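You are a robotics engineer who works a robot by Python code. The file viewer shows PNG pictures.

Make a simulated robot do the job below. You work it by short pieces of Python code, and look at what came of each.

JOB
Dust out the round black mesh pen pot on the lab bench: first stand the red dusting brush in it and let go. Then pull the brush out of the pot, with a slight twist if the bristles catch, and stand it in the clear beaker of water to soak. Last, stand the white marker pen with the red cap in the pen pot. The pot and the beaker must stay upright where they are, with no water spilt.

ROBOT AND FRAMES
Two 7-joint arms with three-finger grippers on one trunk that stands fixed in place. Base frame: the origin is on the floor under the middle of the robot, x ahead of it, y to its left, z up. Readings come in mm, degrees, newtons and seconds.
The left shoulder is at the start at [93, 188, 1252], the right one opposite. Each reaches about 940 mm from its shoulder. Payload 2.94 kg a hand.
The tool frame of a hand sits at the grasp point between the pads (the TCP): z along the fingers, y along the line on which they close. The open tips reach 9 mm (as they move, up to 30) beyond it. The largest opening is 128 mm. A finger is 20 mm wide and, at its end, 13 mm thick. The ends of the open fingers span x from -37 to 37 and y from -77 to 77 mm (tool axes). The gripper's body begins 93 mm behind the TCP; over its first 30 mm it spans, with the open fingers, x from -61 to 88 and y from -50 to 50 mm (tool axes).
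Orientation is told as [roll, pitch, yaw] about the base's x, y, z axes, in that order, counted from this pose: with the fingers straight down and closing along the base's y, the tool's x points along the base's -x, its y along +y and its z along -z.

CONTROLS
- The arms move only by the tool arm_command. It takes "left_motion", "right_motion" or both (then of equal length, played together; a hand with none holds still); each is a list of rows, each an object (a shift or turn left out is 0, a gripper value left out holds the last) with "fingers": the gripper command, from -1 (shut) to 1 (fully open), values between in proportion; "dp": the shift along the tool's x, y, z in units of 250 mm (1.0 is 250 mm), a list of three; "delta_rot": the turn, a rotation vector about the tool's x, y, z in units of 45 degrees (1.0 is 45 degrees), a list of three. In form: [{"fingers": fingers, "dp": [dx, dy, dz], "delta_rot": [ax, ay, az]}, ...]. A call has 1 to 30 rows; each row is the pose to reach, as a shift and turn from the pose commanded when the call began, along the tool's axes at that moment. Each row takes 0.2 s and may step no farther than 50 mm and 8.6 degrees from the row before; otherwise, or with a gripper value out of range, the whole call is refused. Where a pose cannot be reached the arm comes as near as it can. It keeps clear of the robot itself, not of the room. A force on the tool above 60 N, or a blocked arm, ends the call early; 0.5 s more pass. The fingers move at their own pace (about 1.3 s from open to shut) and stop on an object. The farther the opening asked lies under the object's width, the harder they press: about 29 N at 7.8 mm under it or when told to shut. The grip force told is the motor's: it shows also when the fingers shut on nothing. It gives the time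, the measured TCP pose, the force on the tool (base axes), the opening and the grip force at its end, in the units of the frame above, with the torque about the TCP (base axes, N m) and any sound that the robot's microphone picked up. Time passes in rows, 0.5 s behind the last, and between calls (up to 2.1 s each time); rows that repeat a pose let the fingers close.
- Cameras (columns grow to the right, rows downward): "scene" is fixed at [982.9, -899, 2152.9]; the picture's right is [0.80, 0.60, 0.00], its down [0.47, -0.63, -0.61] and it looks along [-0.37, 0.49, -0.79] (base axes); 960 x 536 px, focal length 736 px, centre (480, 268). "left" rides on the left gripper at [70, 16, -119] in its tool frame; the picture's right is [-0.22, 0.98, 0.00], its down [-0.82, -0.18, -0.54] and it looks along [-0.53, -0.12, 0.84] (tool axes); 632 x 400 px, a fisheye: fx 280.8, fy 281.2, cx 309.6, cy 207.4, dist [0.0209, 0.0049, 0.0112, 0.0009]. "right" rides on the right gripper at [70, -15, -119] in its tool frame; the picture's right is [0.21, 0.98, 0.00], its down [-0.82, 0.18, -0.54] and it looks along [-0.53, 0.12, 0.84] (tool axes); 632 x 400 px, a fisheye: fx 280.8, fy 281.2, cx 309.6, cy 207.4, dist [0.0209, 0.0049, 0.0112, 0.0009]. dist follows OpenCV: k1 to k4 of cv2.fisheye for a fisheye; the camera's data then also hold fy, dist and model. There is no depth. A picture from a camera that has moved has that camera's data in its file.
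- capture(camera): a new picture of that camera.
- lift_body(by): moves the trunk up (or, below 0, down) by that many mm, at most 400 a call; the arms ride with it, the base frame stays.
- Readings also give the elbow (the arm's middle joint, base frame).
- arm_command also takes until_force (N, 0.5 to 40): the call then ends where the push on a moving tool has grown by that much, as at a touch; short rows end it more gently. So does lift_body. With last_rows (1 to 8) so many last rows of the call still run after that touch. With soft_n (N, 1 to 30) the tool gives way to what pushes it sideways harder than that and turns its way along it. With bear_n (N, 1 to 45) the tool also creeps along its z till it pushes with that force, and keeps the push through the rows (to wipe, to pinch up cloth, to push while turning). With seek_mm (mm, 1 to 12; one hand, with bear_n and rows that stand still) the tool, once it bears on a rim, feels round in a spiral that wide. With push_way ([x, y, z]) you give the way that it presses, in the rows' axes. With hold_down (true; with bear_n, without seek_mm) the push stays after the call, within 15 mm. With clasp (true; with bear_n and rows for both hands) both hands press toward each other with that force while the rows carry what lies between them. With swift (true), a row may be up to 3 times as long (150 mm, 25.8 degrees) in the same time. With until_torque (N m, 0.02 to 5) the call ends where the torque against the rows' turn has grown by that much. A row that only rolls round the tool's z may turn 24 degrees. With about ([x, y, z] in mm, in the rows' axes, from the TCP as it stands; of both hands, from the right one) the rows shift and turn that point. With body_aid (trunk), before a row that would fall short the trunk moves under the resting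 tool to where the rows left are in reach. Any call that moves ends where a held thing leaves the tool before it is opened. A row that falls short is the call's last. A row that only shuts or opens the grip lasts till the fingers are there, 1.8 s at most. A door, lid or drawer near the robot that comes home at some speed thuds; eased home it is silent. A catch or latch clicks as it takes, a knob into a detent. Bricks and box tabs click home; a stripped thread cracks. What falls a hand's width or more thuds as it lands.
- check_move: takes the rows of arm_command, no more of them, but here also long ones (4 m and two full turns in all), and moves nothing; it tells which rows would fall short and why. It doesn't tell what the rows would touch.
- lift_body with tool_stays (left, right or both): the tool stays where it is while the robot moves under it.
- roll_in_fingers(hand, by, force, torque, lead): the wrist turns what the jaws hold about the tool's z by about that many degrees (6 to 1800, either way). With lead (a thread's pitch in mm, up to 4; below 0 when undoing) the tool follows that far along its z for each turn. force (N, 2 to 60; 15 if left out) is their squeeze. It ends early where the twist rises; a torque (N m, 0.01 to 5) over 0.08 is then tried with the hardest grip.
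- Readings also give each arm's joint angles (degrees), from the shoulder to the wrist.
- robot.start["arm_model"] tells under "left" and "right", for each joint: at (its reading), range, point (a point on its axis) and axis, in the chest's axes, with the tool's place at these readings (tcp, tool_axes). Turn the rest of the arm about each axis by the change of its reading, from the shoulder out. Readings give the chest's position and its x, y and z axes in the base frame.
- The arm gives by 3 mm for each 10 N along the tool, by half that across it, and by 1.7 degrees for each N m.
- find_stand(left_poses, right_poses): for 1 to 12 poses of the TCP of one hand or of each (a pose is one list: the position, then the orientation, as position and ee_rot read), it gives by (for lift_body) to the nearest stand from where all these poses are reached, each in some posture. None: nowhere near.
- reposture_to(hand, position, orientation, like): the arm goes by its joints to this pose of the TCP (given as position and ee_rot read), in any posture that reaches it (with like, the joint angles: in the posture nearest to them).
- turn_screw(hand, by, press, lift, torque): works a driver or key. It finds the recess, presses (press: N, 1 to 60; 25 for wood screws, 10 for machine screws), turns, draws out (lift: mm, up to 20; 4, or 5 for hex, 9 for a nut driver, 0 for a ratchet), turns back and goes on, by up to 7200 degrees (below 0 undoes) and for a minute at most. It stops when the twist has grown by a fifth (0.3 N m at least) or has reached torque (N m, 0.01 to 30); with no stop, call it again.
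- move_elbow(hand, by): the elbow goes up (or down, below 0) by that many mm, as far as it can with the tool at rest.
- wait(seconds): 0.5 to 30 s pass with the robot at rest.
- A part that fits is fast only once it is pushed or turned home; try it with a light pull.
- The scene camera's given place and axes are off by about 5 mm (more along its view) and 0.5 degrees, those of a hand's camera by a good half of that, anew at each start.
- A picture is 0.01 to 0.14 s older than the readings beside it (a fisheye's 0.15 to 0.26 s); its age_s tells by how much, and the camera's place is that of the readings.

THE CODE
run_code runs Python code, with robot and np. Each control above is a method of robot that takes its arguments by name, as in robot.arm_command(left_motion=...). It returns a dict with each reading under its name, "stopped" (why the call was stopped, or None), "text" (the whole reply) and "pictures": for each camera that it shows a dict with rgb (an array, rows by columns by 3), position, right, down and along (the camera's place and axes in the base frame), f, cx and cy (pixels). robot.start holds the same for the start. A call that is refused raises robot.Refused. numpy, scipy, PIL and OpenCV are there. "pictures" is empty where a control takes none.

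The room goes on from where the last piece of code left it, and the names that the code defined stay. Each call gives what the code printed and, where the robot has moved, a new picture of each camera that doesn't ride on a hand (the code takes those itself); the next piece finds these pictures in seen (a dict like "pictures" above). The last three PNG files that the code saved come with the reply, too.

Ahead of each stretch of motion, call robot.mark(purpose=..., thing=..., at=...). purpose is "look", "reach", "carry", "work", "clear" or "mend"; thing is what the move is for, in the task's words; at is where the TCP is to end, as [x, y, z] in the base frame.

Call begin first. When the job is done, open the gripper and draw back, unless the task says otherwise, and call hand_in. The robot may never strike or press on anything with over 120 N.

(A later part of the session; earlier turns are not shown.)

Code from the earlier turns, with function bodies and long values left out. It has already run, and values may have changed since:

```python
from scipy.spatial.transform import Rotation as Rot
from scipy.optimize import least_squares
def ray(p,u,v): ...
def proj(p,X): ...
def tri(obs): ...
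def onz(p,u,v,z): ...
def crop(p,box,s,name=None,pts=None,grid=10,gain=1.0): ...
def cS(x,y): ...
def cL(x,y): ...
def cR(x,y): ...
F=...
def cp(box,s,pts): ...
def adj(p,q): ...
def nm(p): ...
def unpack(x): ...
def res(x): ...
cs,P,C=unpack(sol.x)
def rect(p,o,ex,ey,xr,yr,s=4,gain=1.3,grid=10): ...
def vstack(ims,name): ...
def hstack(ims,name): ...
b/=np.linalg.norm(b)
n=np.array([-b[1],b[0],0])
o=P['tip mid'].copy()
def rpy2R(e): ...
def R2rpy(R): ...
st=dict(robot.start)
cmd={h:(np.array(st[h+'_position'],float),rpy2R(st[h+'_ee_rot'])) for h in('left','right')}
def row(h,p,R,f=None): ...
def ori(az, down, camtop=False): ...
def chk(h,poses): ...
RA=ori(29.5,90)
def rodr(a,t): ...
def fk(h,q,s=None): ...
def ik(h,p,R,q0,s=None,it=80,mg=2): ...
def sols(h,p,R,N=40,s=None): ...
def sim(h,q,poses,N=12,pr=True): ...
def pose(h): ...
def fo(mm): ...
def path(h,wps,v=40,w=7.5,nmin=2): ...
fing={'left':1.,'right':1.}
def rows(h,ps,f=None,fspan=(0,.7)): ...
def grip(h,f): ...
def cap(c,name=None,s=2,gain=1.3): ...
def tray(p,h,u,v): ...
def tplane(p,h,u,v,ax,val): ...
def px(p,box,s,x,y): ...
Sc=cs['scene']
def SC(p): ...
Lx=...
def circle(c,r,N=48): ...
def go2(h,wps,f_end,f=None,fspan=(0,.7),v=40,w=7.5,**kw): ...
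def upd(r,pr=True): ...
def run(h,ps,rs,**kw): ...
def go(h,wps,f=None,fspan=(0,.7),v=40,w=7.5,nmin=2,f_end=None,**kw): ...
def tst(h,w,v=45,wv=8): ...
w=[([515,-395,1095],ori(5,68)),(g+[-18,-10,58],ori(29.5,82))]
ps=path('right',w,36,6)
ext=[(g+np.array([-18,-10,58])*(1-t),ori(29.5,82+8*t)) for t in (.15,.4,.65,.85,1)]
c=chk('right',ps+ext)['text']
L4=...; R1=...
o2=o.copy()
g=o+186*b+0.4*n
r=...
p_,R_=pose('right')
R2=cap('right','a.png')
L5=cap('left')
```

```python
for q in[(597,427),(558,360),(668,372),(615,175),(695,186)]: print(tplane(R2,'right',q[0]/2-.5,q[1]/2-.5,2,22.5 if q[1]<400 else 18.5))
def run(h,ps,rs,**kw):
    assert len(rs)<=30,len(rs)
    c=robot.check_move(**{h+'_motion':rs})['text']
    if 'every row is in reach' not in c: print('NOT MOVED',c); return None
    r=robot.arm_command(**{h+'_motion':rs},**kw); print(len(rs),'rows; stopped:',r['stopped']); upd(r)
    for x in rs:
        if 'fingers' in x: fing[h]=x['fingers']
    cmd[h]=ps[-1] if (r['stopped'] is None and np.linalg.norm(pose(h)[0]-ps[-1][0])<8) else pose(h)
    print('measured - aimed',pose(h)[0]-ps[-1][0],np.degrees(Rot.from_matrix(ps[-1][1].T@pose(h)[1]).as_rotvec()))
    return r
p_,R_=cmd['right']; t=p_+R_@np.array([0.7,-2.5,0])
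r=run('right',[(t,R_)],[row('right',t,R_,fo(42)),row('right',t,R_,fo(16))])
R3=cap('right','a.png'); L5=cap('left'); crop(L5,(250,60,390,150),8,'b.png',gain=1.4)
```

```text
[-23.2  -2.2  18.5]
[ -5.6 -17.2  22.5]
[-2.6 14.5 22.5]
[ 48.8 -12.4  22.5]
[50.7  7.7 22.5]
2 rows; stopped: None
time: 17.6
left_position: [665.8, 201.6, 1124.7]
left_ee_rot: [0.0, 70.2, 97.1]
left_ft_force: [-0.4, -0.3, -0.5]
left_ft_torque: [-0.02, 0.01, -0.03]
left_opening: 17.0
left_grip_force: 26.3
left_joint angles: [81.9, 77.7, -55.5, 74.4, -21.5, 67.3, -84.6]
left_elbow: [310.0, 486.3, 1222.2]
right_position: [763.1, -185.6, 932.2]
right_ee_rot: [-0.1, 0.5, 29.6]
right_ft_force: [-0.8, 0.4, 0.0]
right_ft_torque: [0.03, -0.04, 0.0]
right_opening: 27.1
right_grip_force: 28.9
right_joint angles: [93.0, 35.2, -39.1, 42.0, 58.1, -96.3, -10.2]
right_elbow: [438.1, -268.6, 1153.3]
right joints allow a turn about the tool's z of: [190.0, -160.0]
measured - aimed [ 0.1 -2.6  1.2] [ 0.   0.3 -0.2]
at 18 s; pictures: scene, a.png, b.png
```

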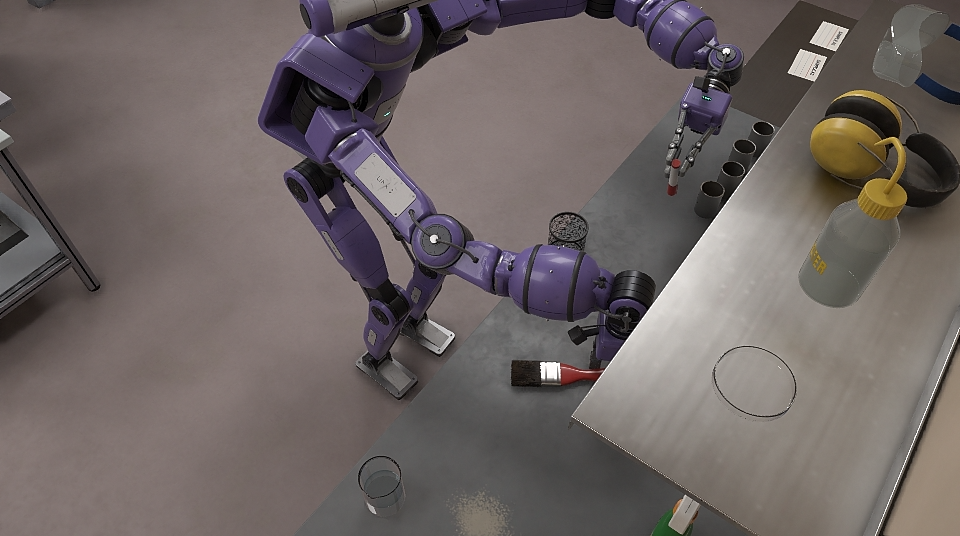

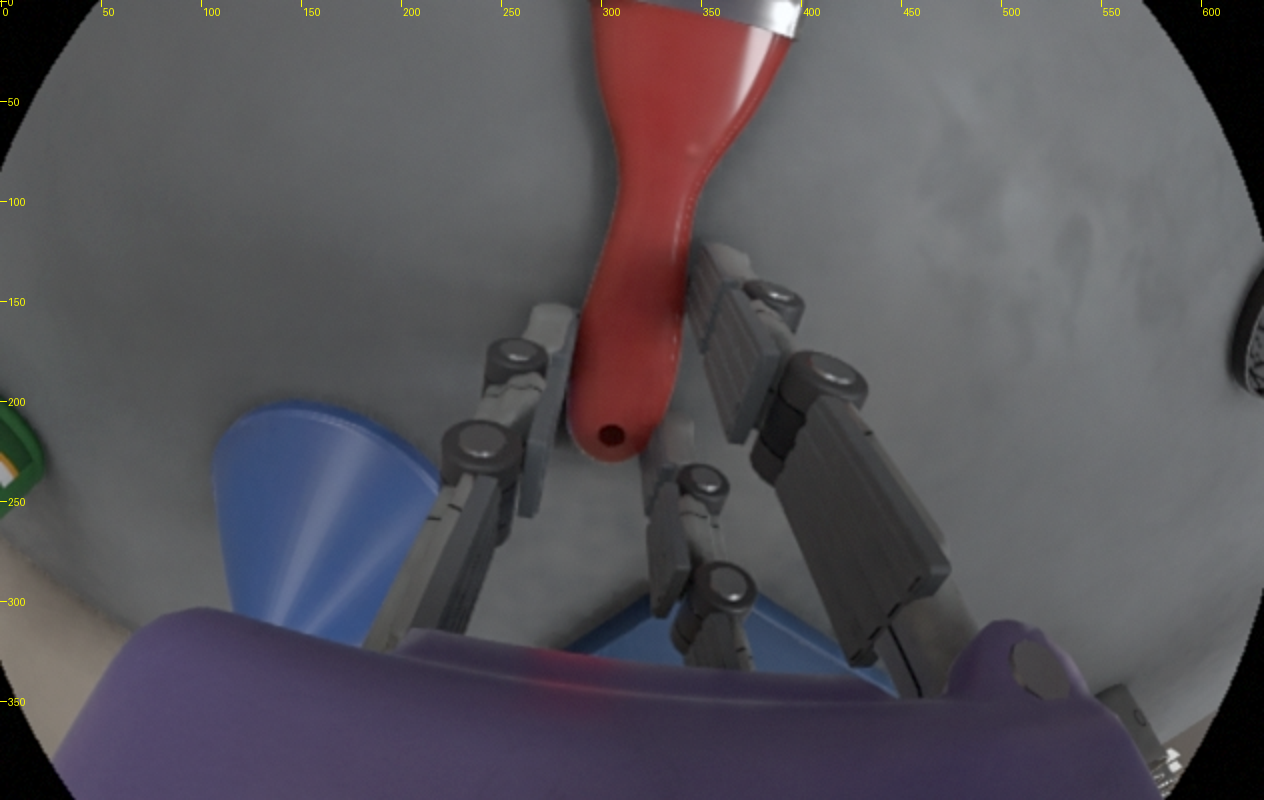

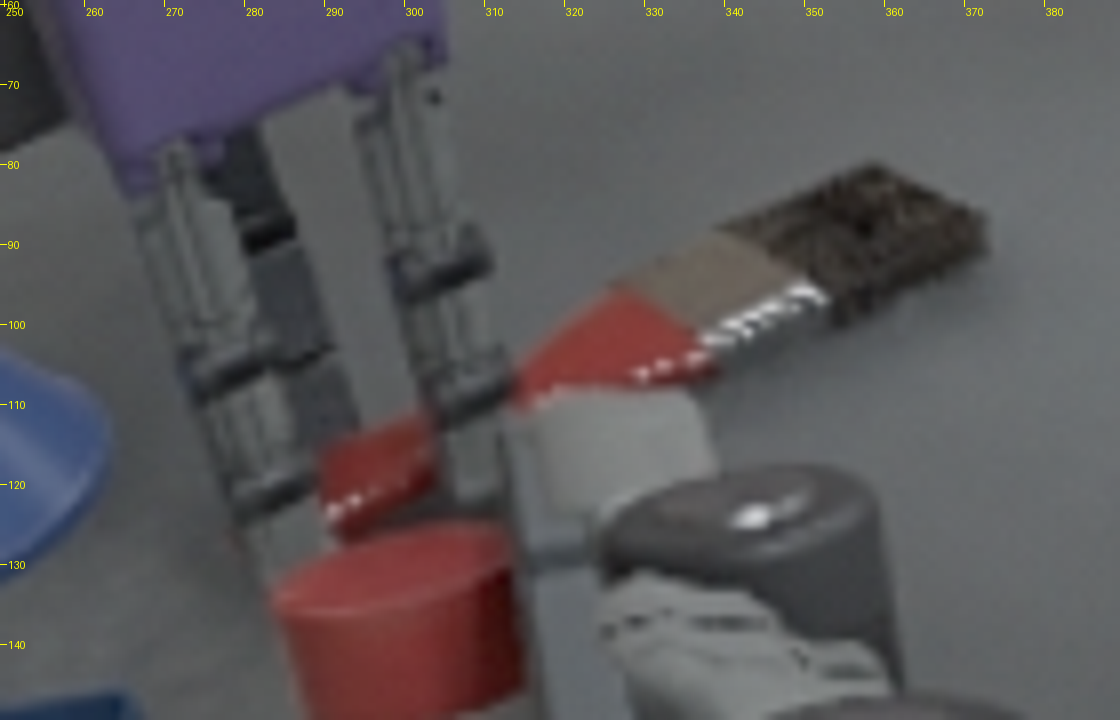

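```python
S3=SC(cap('scene'))
prof=np.array([(0,26),(55,25.3),(55.1,25),(93,24.7),(100,22.7),(110,19.8),(120,15.3),(130,11.2),(138,9.8),(150,10.7),(160,12.2),(170,13.8),(180,15),(188,15.4),(200,14.6),(210,13),(215,10.7),(219,6.5),(221.3,0)])
def bpts(To,TR,step=6):
    ss=np.r_[np.arange(0,221,step),219,221.3]; w=np.interp(ss,*prof.T)
    Q=[(s,sg*ww,0) for s,ww in zip(ss,w) for sg in(1,-1)]
    Q+=[(0,y,z) for y in(-26,-13,0,13,26) for z in(-6.5,6.5)]+[(s,y,z) for s in(55,93) for y in(-18,0,18) for z in(-7.5,7.5)]+[(208.3,0,4),(208.3,0,-4)]
    return To+np.array(Q)@TR.T
crop(S3,(500,345,620,400),9,'b.png',gain=1.3)
a=np.radians(29.5+3.6); b2=np.array([np.cos(a),np.sin(a),0]); n2=np.array([-b2[1],b2[0],0])
hole=onz(R3,612/2-.5,435/2-.5,912.6); print(hole)
o3=hole-208.3*b2; o3[2]=908.5
vstack([rect(R3,o3,b2,n2,(-20,240),(-40,40)),rect(S3,o3,b2,n2,(-20,240),(-40,40)),rect(Sc,o2,b,n,(-20,240),(-40,40))],'a.png')
pr,Rr_=pose('right')
Bo=Rr_.T@(o3-pr); BR=Rr_.T@np.column_stack([b2,n2,[0,0,1]]); print(Bo,np.round(BR,3).tolist())
def brushR(az,lean):
    R=ori(az,lean); return np.column_stack([-R[:,0],R[:,1],-R[:,2]])
def hand_for(tip,az,lean):
    R=brushR(az,lean)@BR.T; return np.array(tip,float)-R@Bo,R
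pot=np.array([532.0,23.3]); 
def hv(az): return np.array([np.cos(np.radians(az)),np.sin(np.radians(az))])
for az in(70,80,90):
    w=[(pr+[-12,-5,45],Rr_@Rot.from_euler('y',-4,degrees=True).as_matrix()),hand_for([570,-130,1020],(29.5+az)/2+5,48),hand_for([*(pot-5*hv(az)),1022],az,8)]
    print(R2rpy(w[0][1])); tst('right',w); sim('right',np.array(st['right_joint angles']),w+[hand_for([*(pot-18*hv(az)),907],az,22)])
```

```text
[ 781.9 -170.1  912.6]
[183.7  -8.5  25.3] [[-0.998, 0.061, 0.009], [0.061, 0.998, -0.002], [-0.009, -0.001, -1.0]]
[-0.1 -3.5 29.6]
[(751, -191, 977), (642, -33, 1161), (534, 20, 1208)] 16 every row is in reach 
[ 751.1 -190.6  977.2] [ 90.   41.3 -35.7  56.2  60.3 -99.8  -4.9] elbow [ 426.3 -310.6 1152.8] err 0.0 min j6 97
[ 642.   -32.8 1160.8] [ 79.5  45.8 -16.5 105.6  71.8 -91.1   6.1] elbow [ 392.2 -361.1 1117.9] err 0.0 min j6 91
[ 533.5   19.7 1207.6] [ 55.1  34.5  -0.1 126.9  79.4 -64.3  -8.3] elbow [ 301.2 -350.2  980.4] err 0.0 min j6 64
[ 544.4   49.6 1086.5] [ 52.4  34.  -11.6 122.5  70.2 -66.8 -11.3] elbow [ 286.6 -347.1  966.7] err 0.0 min j6 65
[-0.1 -3.5 29.6]
[(751, -191, 977), (633, -27, 1161), (534, 20, 1208)] 17 every row is in reach 
[ 751.1 -190.6  977.2] [ 90.   41.3 -35.7  56.2  60.3 -99.8  -4.9] elbow [ 426.3 -310.6 1152.8] err 0.0 min j6 97
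[ 633.2  -26.9 1160.8] [ 79.5  45.4 -16.  105.   74.8 -91.5   1.8] elbow [ 392.7 -359.  1116.3] err 0.0 min j6 92
[ 534.1   20.  1207.6] [ 57.7  32.4   1.7 119.1  91.7 -70.2 -19.8] elbow [ 315.  -335.4  984. ] err 0.0 min j6 70
[ 539.7   51.4 1086.5] [ 54.4  32.4  -9.5 116.4  81.4 -72.  -23.2] elbow [ 297.8 -335.8  969.2] err 0.0 min j6 70
[-0.1 -3.5 29.6]
[(751, -191, 977), (624, -22, 1161), (535, 20, 1208)] 17 every row is in reach 
[ 751.1 -190.6  977.2] [ 90.   41.3 -35.7  56.2  60.3 -99.8  -4.9] elbow [ 426.3 -310.6 1152.8] err 0.0 min j6 97
[ 624.   -21.8 1160.8] [ 79.4  44.9 -15.5 104.4  77.8 -92.2  -2.5] elbow [ 393.4 -356.8 1114.9] err 0.0 min j6 92
[ 534.7   20.4 1207.6] [ 61.3  30.8   2.3 110.7 101.2 -77.4 -28.7] elbow [ 332.9 -320.1  993.2] err 0.0 min j6 77
[ 534.7   52.3 1086.5] [ 57.3  30.9  -8.4 109.7  90.2 -78.7 -33. ] elbow [ 313.  -322.6  975.4] err 0.0 min j6 78
at 18 s; pictures: scene, b.png, a.png
```

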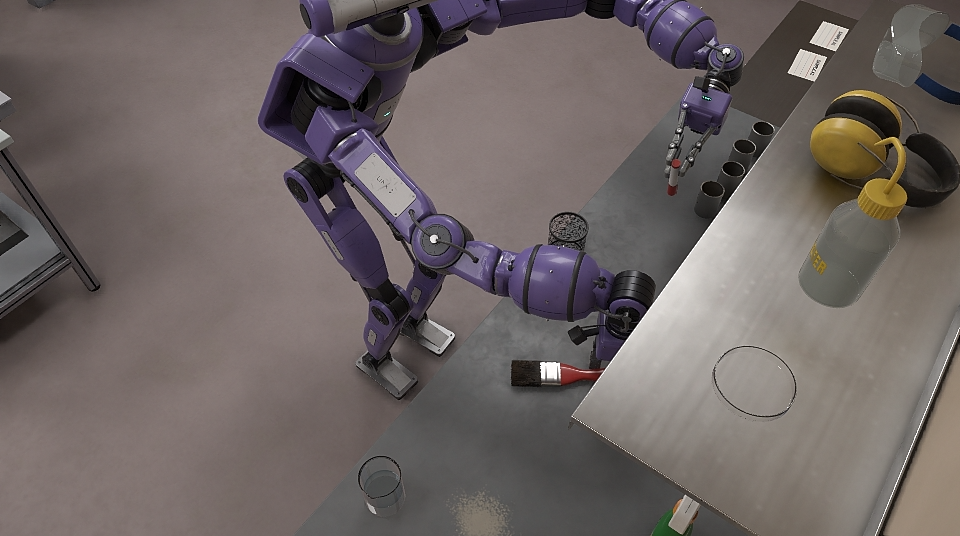

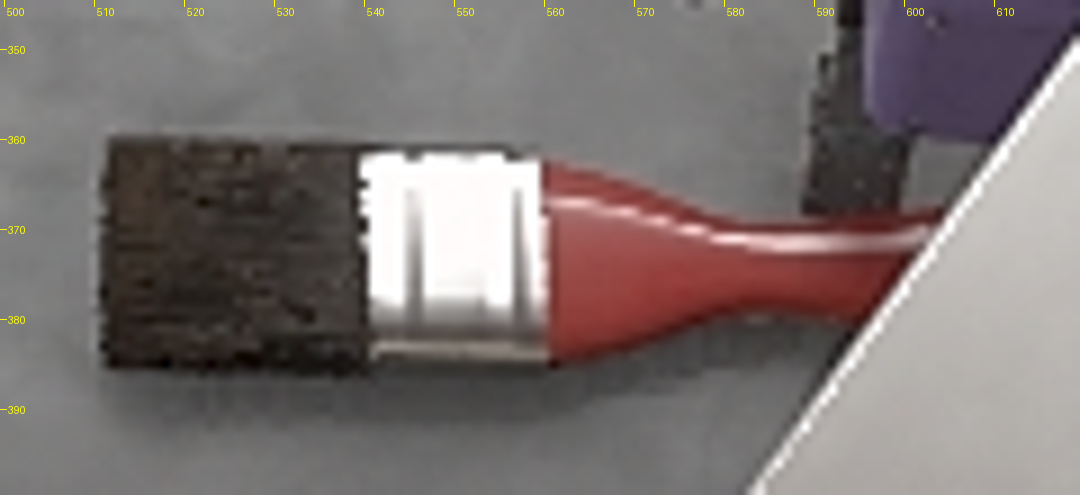

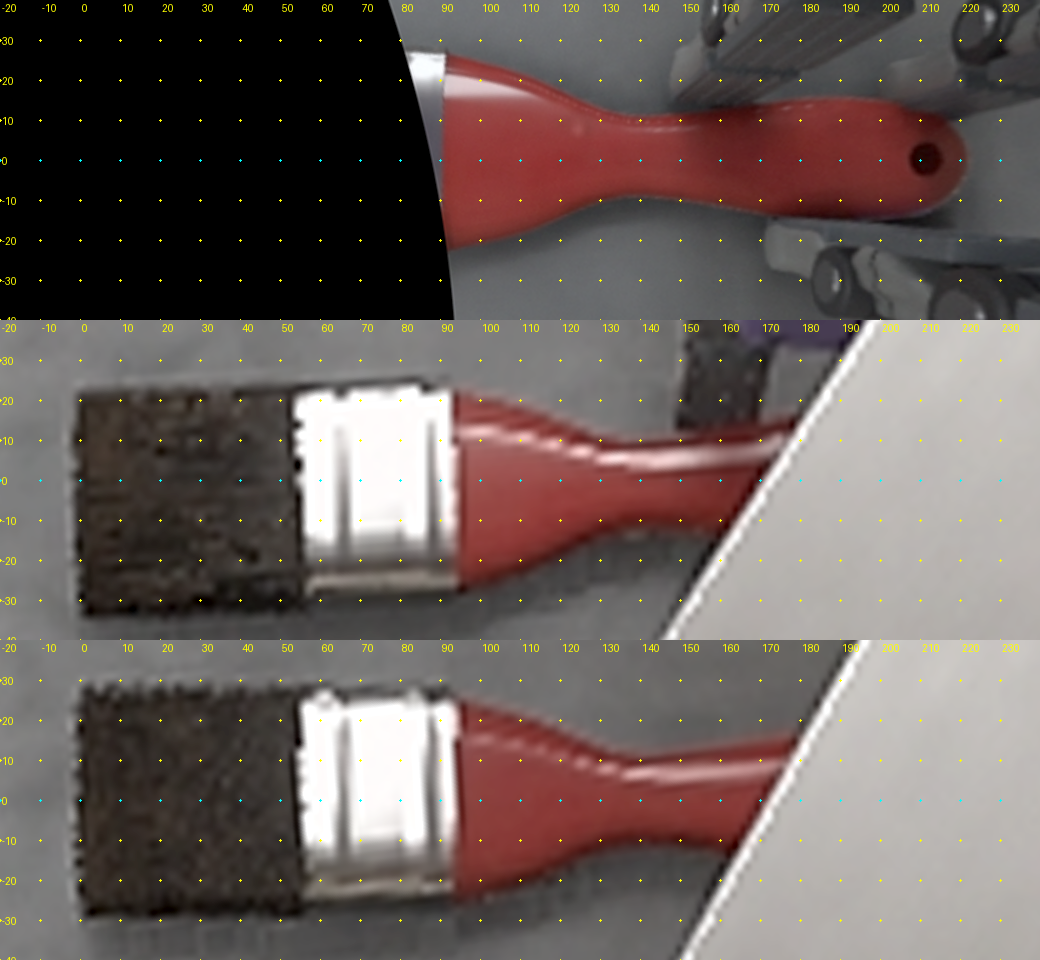

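```python
a=np.radians(29.5+4.6); b2=np.array([np.cos(a),np.sin(a),0]); n2=np.array([-b2[1],b2[0],0])
o3=hole-208.3*b2; o3[2]=908.5
Bo=Rr_.T@(o3-pr); BR=Rr_.T@np.column_stack([b2,n2,[0,0,1]])
az=76
w=[(pr+[-14,0,45],Rr_@Rot.from_euler('y',-5,degrees=True).as_matrix()),hand_for([585,-165,995],56,48),hand_for([*(pot-2*hv(az)),1020],az,10)]
ps=path('right',w,36,6.5)
for p,R in ps:
    X=bpts(p+R@Bo,R@BR); rr=np.hypot(*(X[:,:2]-pot).T)
    print(p,p+R@Bo,round(np.hypot(np.maximum(rr-42,0),np.maximum(X[:,2]-997,0)).min()))
robot.mark(purpose='carry',thing='red dusting brush into the pen pot',at=hand_for([*(pot-18*hv(az)),907],az,22)[0].tolist())
r=go('right',w,v=36,w=6.5)
def views(tag=None,bo=None,cont=None):
    global Sx,Lx,Rx
    Sx=SC(cap('scene')); Lx=cap('left'); Rx=cap('right')
    show()
def autobox(p,X,mg=12):
    uv=proj(p,X); H,W=p['rgb'].shape[:2]
    return (int(max(0,uv[:,0].min()-mg)),int(max(0,uv[:,1].min()-mg)),int(min(W,uv[:,0].max()+mg)),int(min(H,uv[:,1].max()+mg)))
cont=np.r_[circle([*pot,995.5],39.8,24),circle([*pot,903],39.4,24)]
def show(T=None):
    p,R=pose('right'); X=bpts(*(T or (p+R@Bo,R@BR))); A=np.r_[X,cont]
    for pic,nme in((Sx,'a.png'),(Lx,'b.png')):
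        bx=autobox(pic,A); s=int(max(2,min(900/(bx[3]-bx[1]),750/(bx[2]-bx[0])))); print(nme,bx,s)
        hstack([crop(pic,bx,s,gain=1.5),crop(pic,bx,s,gain=1.5,pts=proj(pic,A))],nme)
    crop(Rx,(150,0,480,280),4,'c.png',gain=1.4,pts=proj(Rx,A),grid=20)
views()
```

```text
[ 760.4 -184.2  940.9] [ 606.9 -284.8  913.5] 231
[ 753.6 -185.5  964.3] [ 601.4 -285.7  929.6] 229
[ 742.3 -183.8  993.8] [ 593.5 -284.   946.5] 223
[ 729.9 -173.6 1021.7] [ 588.2 -276.   959.6] 211
[ 716.7 -156.3 1048.3] [ 585.7 -262.   970.2] 193
[ 702.6 -134.7 1073.3] [ 585.2 -242.8  978.6] 173
[ 688.  -111.3 1096. ] [ 585.9 -219.7  985.3] 152
[ 672.9  -88.6 1116. ] [ 586.5 -194.5  990.5] 132
[ 657.5  -69.3 1132.8] [ 585.5 -169.6  994.4] 115
[ 641.8  -53.6 1147. ] [ 582.3 -146.   997.5] 99
[ 625.4  -38.5 1160.5] [ 577.8 -120.9 1001.2] 82
[ 608.4  -23.9 1172.9] [ 571.9  -94.2 1005.1] 61
[ 590.9   -9.7 1183.9] [ 564.3  -66.3 1009.2] 34
[ 572.8    4.  1193.2] [ 555.1  -37.3 1013.2] 14
[ 554.1   17.1 1200.6] [ 544.    -7.6 1016.9] 18
[ 541.2   25.7 1204.2] [ 535.3   12.9 1019.2] 21
[ 535.8   29.2 1205.3] [ 531.5   21.4 1020. ] 22
17 rows; stopped: None
time: 21.4
left_position: [665.8, 201.6, 1124.9]
left_ee_rot: [0.0, 70.2, 97.1]
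left_ft_force: [-0.5, -0.1, -0.3]
left_ft_torque: [0.0, 0.0, -0.03]
left_opening: 17.0
left_grip_force: 26.7
left_joint angles: [81.9, 77.6, -55.4, 74.4, -21.5, 67.3, -84.6]
left_elbow: [310.0, 486.3, 1222.2]
right_position: [536.3, 29.1, 1206.2]
right_ee_rot: [23.3, -78.1, 52.4]
right_ft_force: [0.1, 0.5, -0.1]
right_ft_torque: [0.0, 0.02, 0.02]
right_opening: 27.1
right_grip_force: 28.7
right_joint angles: [58.6, 33.5, -0.5, 121.5, 85.7, -69.0, -12.6]
right_elbow: [319.5, -340.3, 992.0]
right joints allow a turn about the tool's z of: [190.0, -160.0]
measured - aimed [ 0.5 -0.1  0.9] [-0.2  0.4  0.2]
a.png (534, 117, 611, 280) 5
b.png (396, 0, 497, 221) 4
at 21 s; pictures: scene, a.png, b.png, c.png
```

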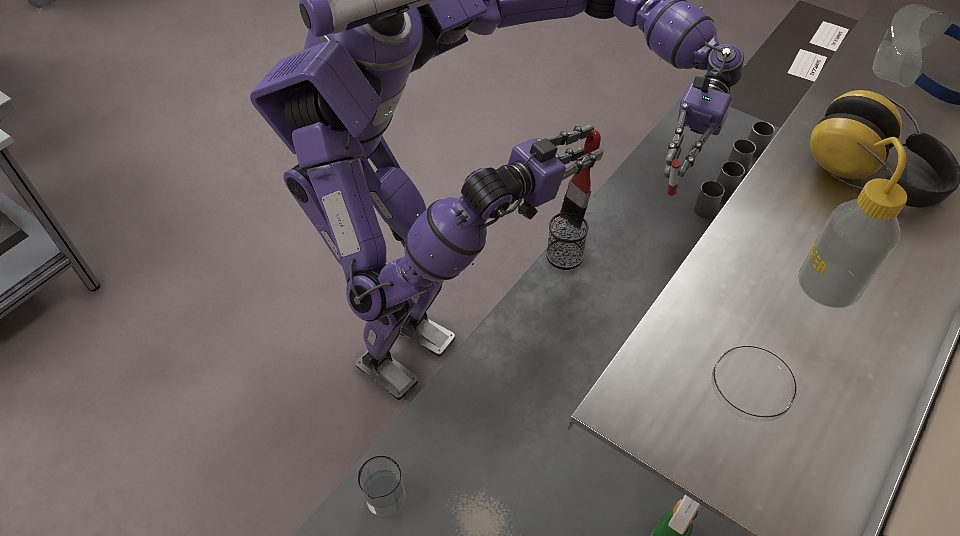

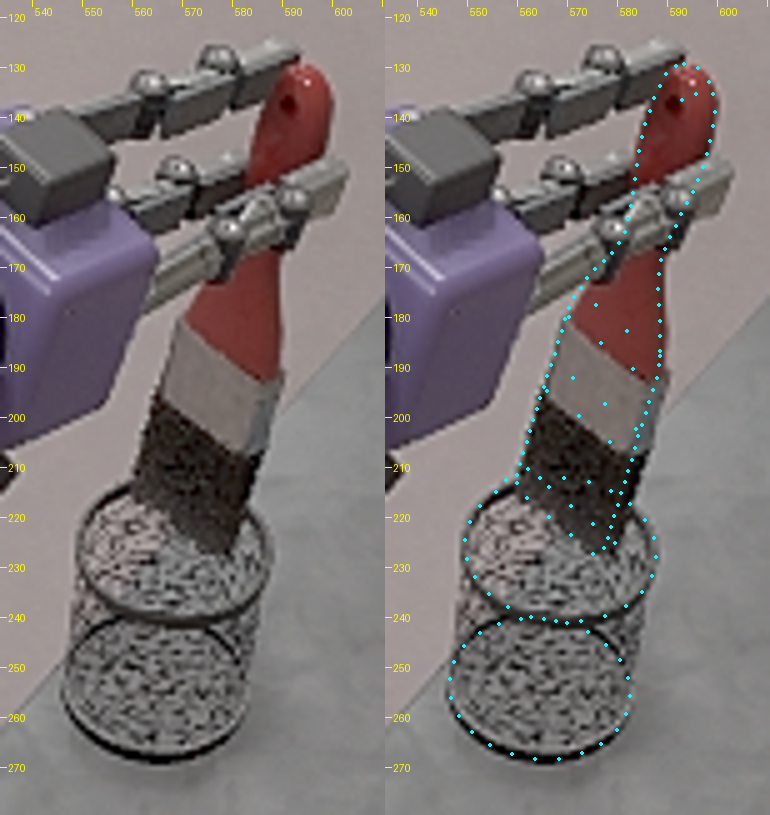

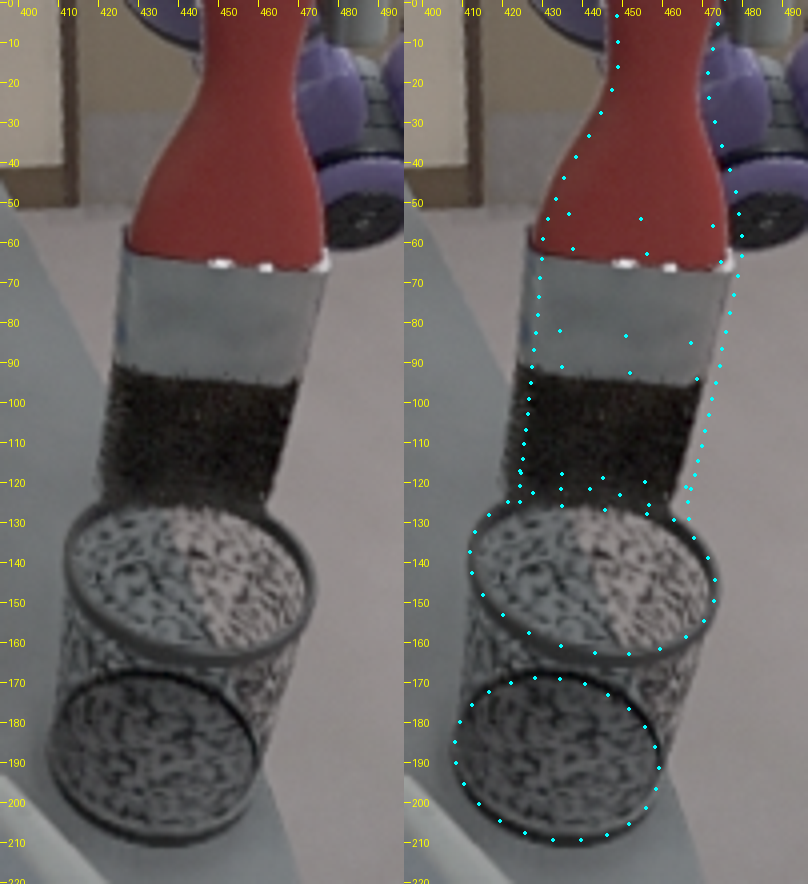

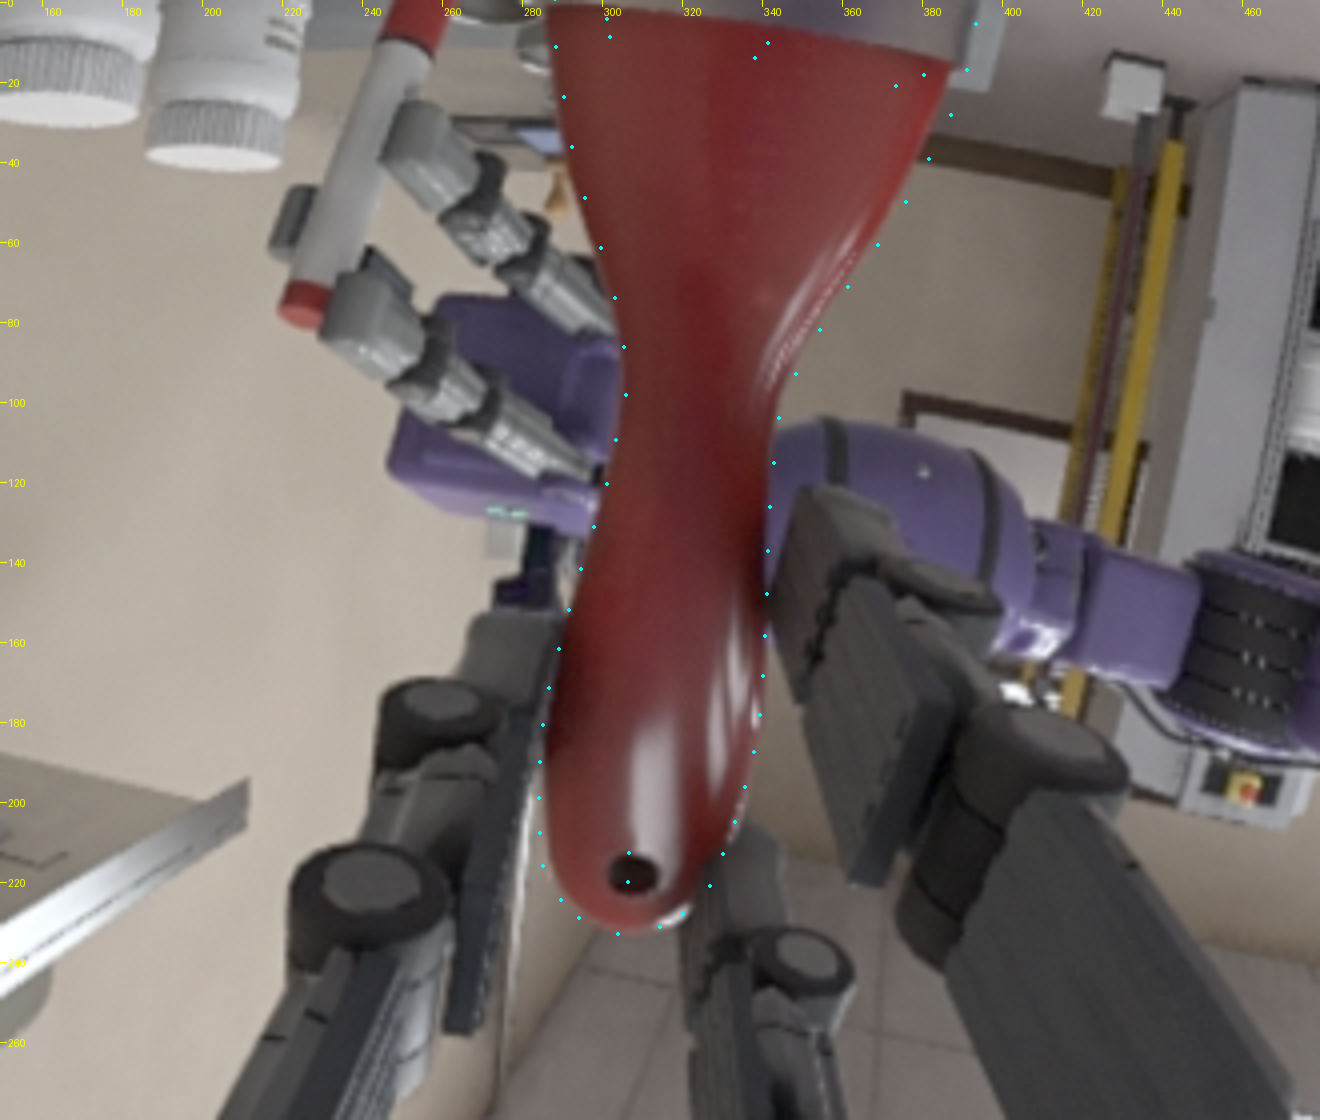

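```python
from scipy.ndimage import map_coordinates, gaussian_filter
def sect(s,N=40):
    w=np.interp(s,*prof.T); t=np.interp(s,[0,55,55.1,93,138,190,210,221.3],[6.5,6.8,7.5,7.3,6,6.5,5,1]); r=min(np.interp(s,[0,55,55.1,93,138,221],[2,3,5,6,6,6]),t,w)
    a=np.linspace(0,2*np.pi,N,endpoint=False)+np.pi/N
    return np.c_[np.full(N,s),np.sign(np.cos(a))*(w-r)+r*np.cos(a),np.sign(np.sin(a))*(t-r)+r*np.sin(a)]
def edge(img,uv,nn,rad):
    ts=np.arange(-rad,rad+.01,.25); tg=np.array([-nn[1],nn[0]]); v=0
    for k in(-1,0,1):
        q=uv+ts[:,None]*nn+k*tg
        v=v+np.stack([map_coordinates(img[...,c],[q[:,1],q[:,0]],order=1,mode='nearest') for c in range(3)],-1)
    gr=np.linalg.norm(np.gradient(v,axis=0),axis=1); gr=gaussian_filter(gr,2)*np.exp(-.5*(ts/(1.3*rad))**2)
    i=gr.argmax(); return uv+ts[i]*nn,gr[i]
def prep(p):
    a=p['rgb'].astype(float); l=np.log(a+25)
    f=np.stack([l.mean(-1),2*(l[...,0]-l[...,1]),l[...,1]-l[...,2]],-1); return gaussian_filter(f,(.5,.5,0))
def fitbrush(To,TR,vs,rads=(6,3,2),prior=(8,8)):
    To0,TR0=To.copy(),TR.copy(); imgs=[prep(v[0]) for v in vs]
    for rad in rads:
        obs=[]
        for (p,ss,sig,trans),img in zip(vs,imgs):
            H,W=img.shape[:2]; rd=rad*(.6 if p.get('model')!='fisheye' else 1)
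            ok=lambda u:3<u[0]<W-4 and 3<u[1]<H-4
            for s in ss:
                Q=sect(s); uv=proj(p,To+Q@TR.T); Q2=sect(s+1.5); uv2=proj(p,To+Q2@TR.T)
                ax=uv2.mean(0)-uv.mean(0); ax/=np.linalg.norm(ax); nn=np.array([-ax[1],ax[0]])
                for sg in(1,-1):
                    i=(uv@nn*sg).argmax(); tg=uv2[i]-uv[i]; tg/=np.linalg.norm(tg); n_=np.array([-tg[1],tg[0]])*sg; i=(uv@n_).argmax()
                    if ok(uv[i]):
                        e,gv=edge(img,uv[i],n_,rd)
                        if gv>.04: obs.append((p,Q[i],n_,e,sig))
            side=np.sign((p['position']-To)@TR[:,2])
            for s in trans:
                for y in((-14,-7,0,7,14) if s<200 else (0,)):
                    q=np.array([s,y,side*(7.4 if 10<s<200 else 6.5 if s<10 else 0)]); u=proj(p,To+TR@q); d=proj(p,To+TR@(q+[0,1,0]))-u; d/=np.linalg.norm(d); n_=np.array([-d[1],d[0]])
                    if ok(u):
                        e,gv=edge(img,u,n_,rd)
                        if gv>.04: obs.append((p,q,n_,e,sig))
        def T(x): 
            R=TR0@Rot.from_rotvec(np.radians(x[3:])).as_matrix(); c=np.array([150,0,0.]); return To0+TR0@(c+x[:3])-R@c,R
        def f(x):
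            a,R=T(x); return np.r_[[(proj(p,a+R@q)-e)@n_/sig for p,q,n_,e,sig in obs],x[:3]/prior[0],x[3:]/prior[1]]
        so=least_squares(f,np.zeros(6),loss='soft_l1'); To,TR=T(so.x)
    print('fit',len(obs),so.x,'med res',np.median(abs(so.fun)).round(2),'tip',To,'axis',np.round(TR[:,0],3).tolist())
    return To,TR
p,R=pose('right')
T=fitbrush(p+R@Bo+[3,-2,0],R@BR,[(Sx,[15,25,35,45,60,70,80,88,100,110,120,195,203,210],.5,[55,93]),(Lx,[8,16,24,32,40,48,60,70,80,88,100,110,120,130,140],1,[55,93]),(Rx,[104,110,118,126,134,142,150,160,195,205],1.5,[93,221.3])],rads=(4,3,2))
Bo=R.T@(T[0]-p); BR=R.T@T[1]; print(Bo,np.round(BR,3).tolist()); show()
```

```text
fit 102 [-2.4  2.4 -1.3  1.4  0.4  1.5] med res 0.5 tip [ 535.5   17.6 1018.6] axis [0.023, 0.187, 0.982]
[185.6 -17.4  24.4] [[-0.994, 0.105, -0.0], [0.105, 0.994, -0.025], [-0.002, -0.025, -1.0]]
a.png (534, 118, 611, 280) 5
b.png (396, 0, 497, 221) 4
at 21 s; pictures: a.png, b.png, c.png
```

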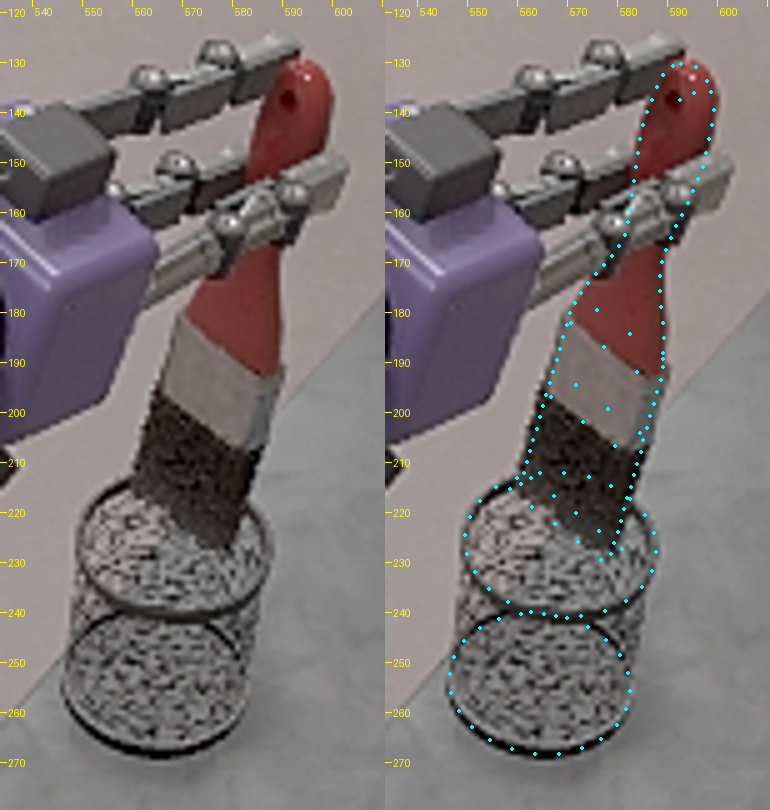

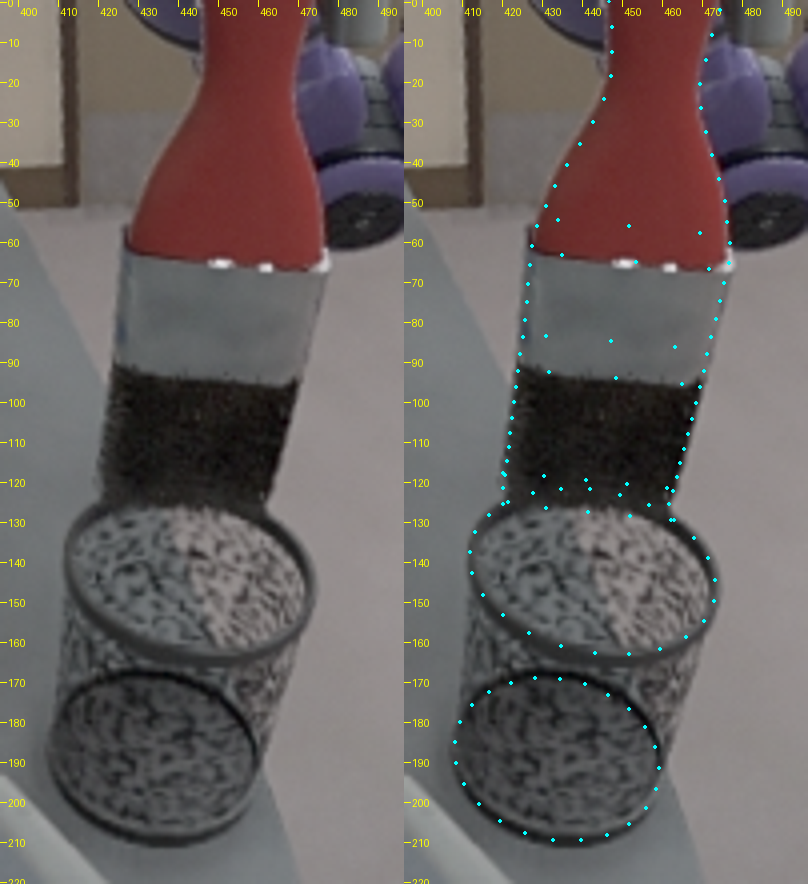

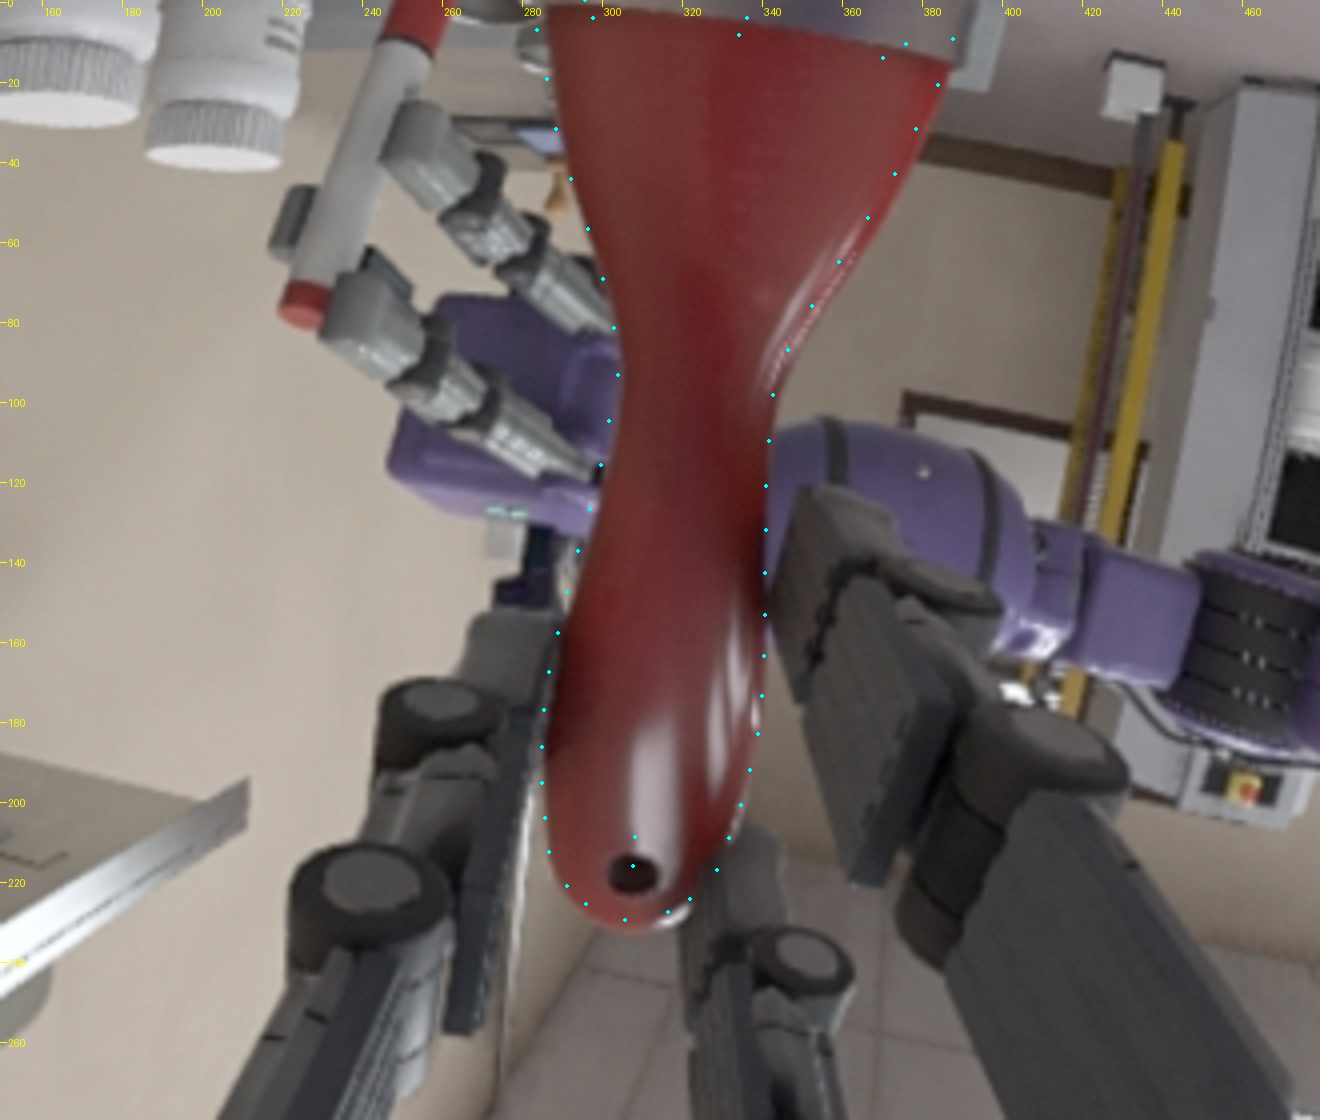

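```python
body=np.vstack([sect(s,24) for s in np.r_[np.arange(0,130,3.),55.1]])
def clear(To,TR,c,r,top):
    X=To+body@TR.T; m_=X[:,2]<top
    return round(r-np.hypot(*(X[m_,:2]-c).T).max(),1) if m_.any() else None
w=[hand_for([*(pot+3*hv(az)),990],az,11),hand_for([*(pot-2*hv(az)),905.5],az,14)]
for p,R in path('right',w,14): print(p+R@Bo,clear(p+R@Bo,R@BR,pot,37.5,998))
robot.mark(purpose='carry',thing='red dusting brush into the pen pot',at=w[-1][0].tolist())
r=go('right',w,v=14,until_force=2.5)
views()
```

```text
[ 535.6   20.  1014.3] None
[ 534.2   22.9 1006. ] None
[532.8  25.9 993.7] 10.2
[532.8  26.4 981.3] 9.3
[532.8  26.5 968.7] 8.3
[532.7  26.1 956.2] 7.2
[532.5  25.5 943.5] 6.1
[532.3  24.5 930.7] 5.2
[531.9  23.1 917.9] 4.1
[531.6  21.9 909.1] 2.7
[531.5  21.4 905.5] 2.9
11 rows; stopped: stopped in row 11 (right hand): the force on the tool changed by as much as was asked; the commanded pose now lies on the row's line, as far along as the tool got
time: 26.9
left_position: [665.7, 201.7, 1124.7]
left_ee_rot: [0.0, 70.2, 97.1]
left_ft_force: [-0.2, 0.6, -0.1]
left_ft_torque: [0.0, -0.01, -0.02]
left_opening: 17.0
left_grip_force: 26.8
left_joint angles: [81.9, 77.6, -55.4, 74.4, -21.5, 67.3, -84.6]
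left_elbow: [310.0, 486.3, 1222.2]
right_position: [538.5, 41.7, 1093.2]
right_ee_rot: [21.3, -75.1, 52.6]
right_ft_force: [-0.4, 1.1, 0.8]
right_ft_torque: [-0.02, -0.06, 0.01]
right_opening: 27.1
right_grip_force: 29.1
right_joint angles: [47.8, 30.2, -6.3, 120.1, 79.9, -64.5, -22.2]
right_elbow: [260.1, -334.1, 941.0]
right joints allow a turn about the tool's z of: [200.0, -150.0]
stopped in row 11 (right hand): the force on the tool changed by as much as was asked; the commanded pose now lies on the row's line, as far along as the tool got
measured - aimed [ 0.2 -0.4  1. ] [-0.1 -0.3 -0.2]
a.png (534, 159, 608, 280) 7
b.png (396, 54, 485, 221) 5
at 27 s; pictures: scene, a.png, b.png, c.png
```

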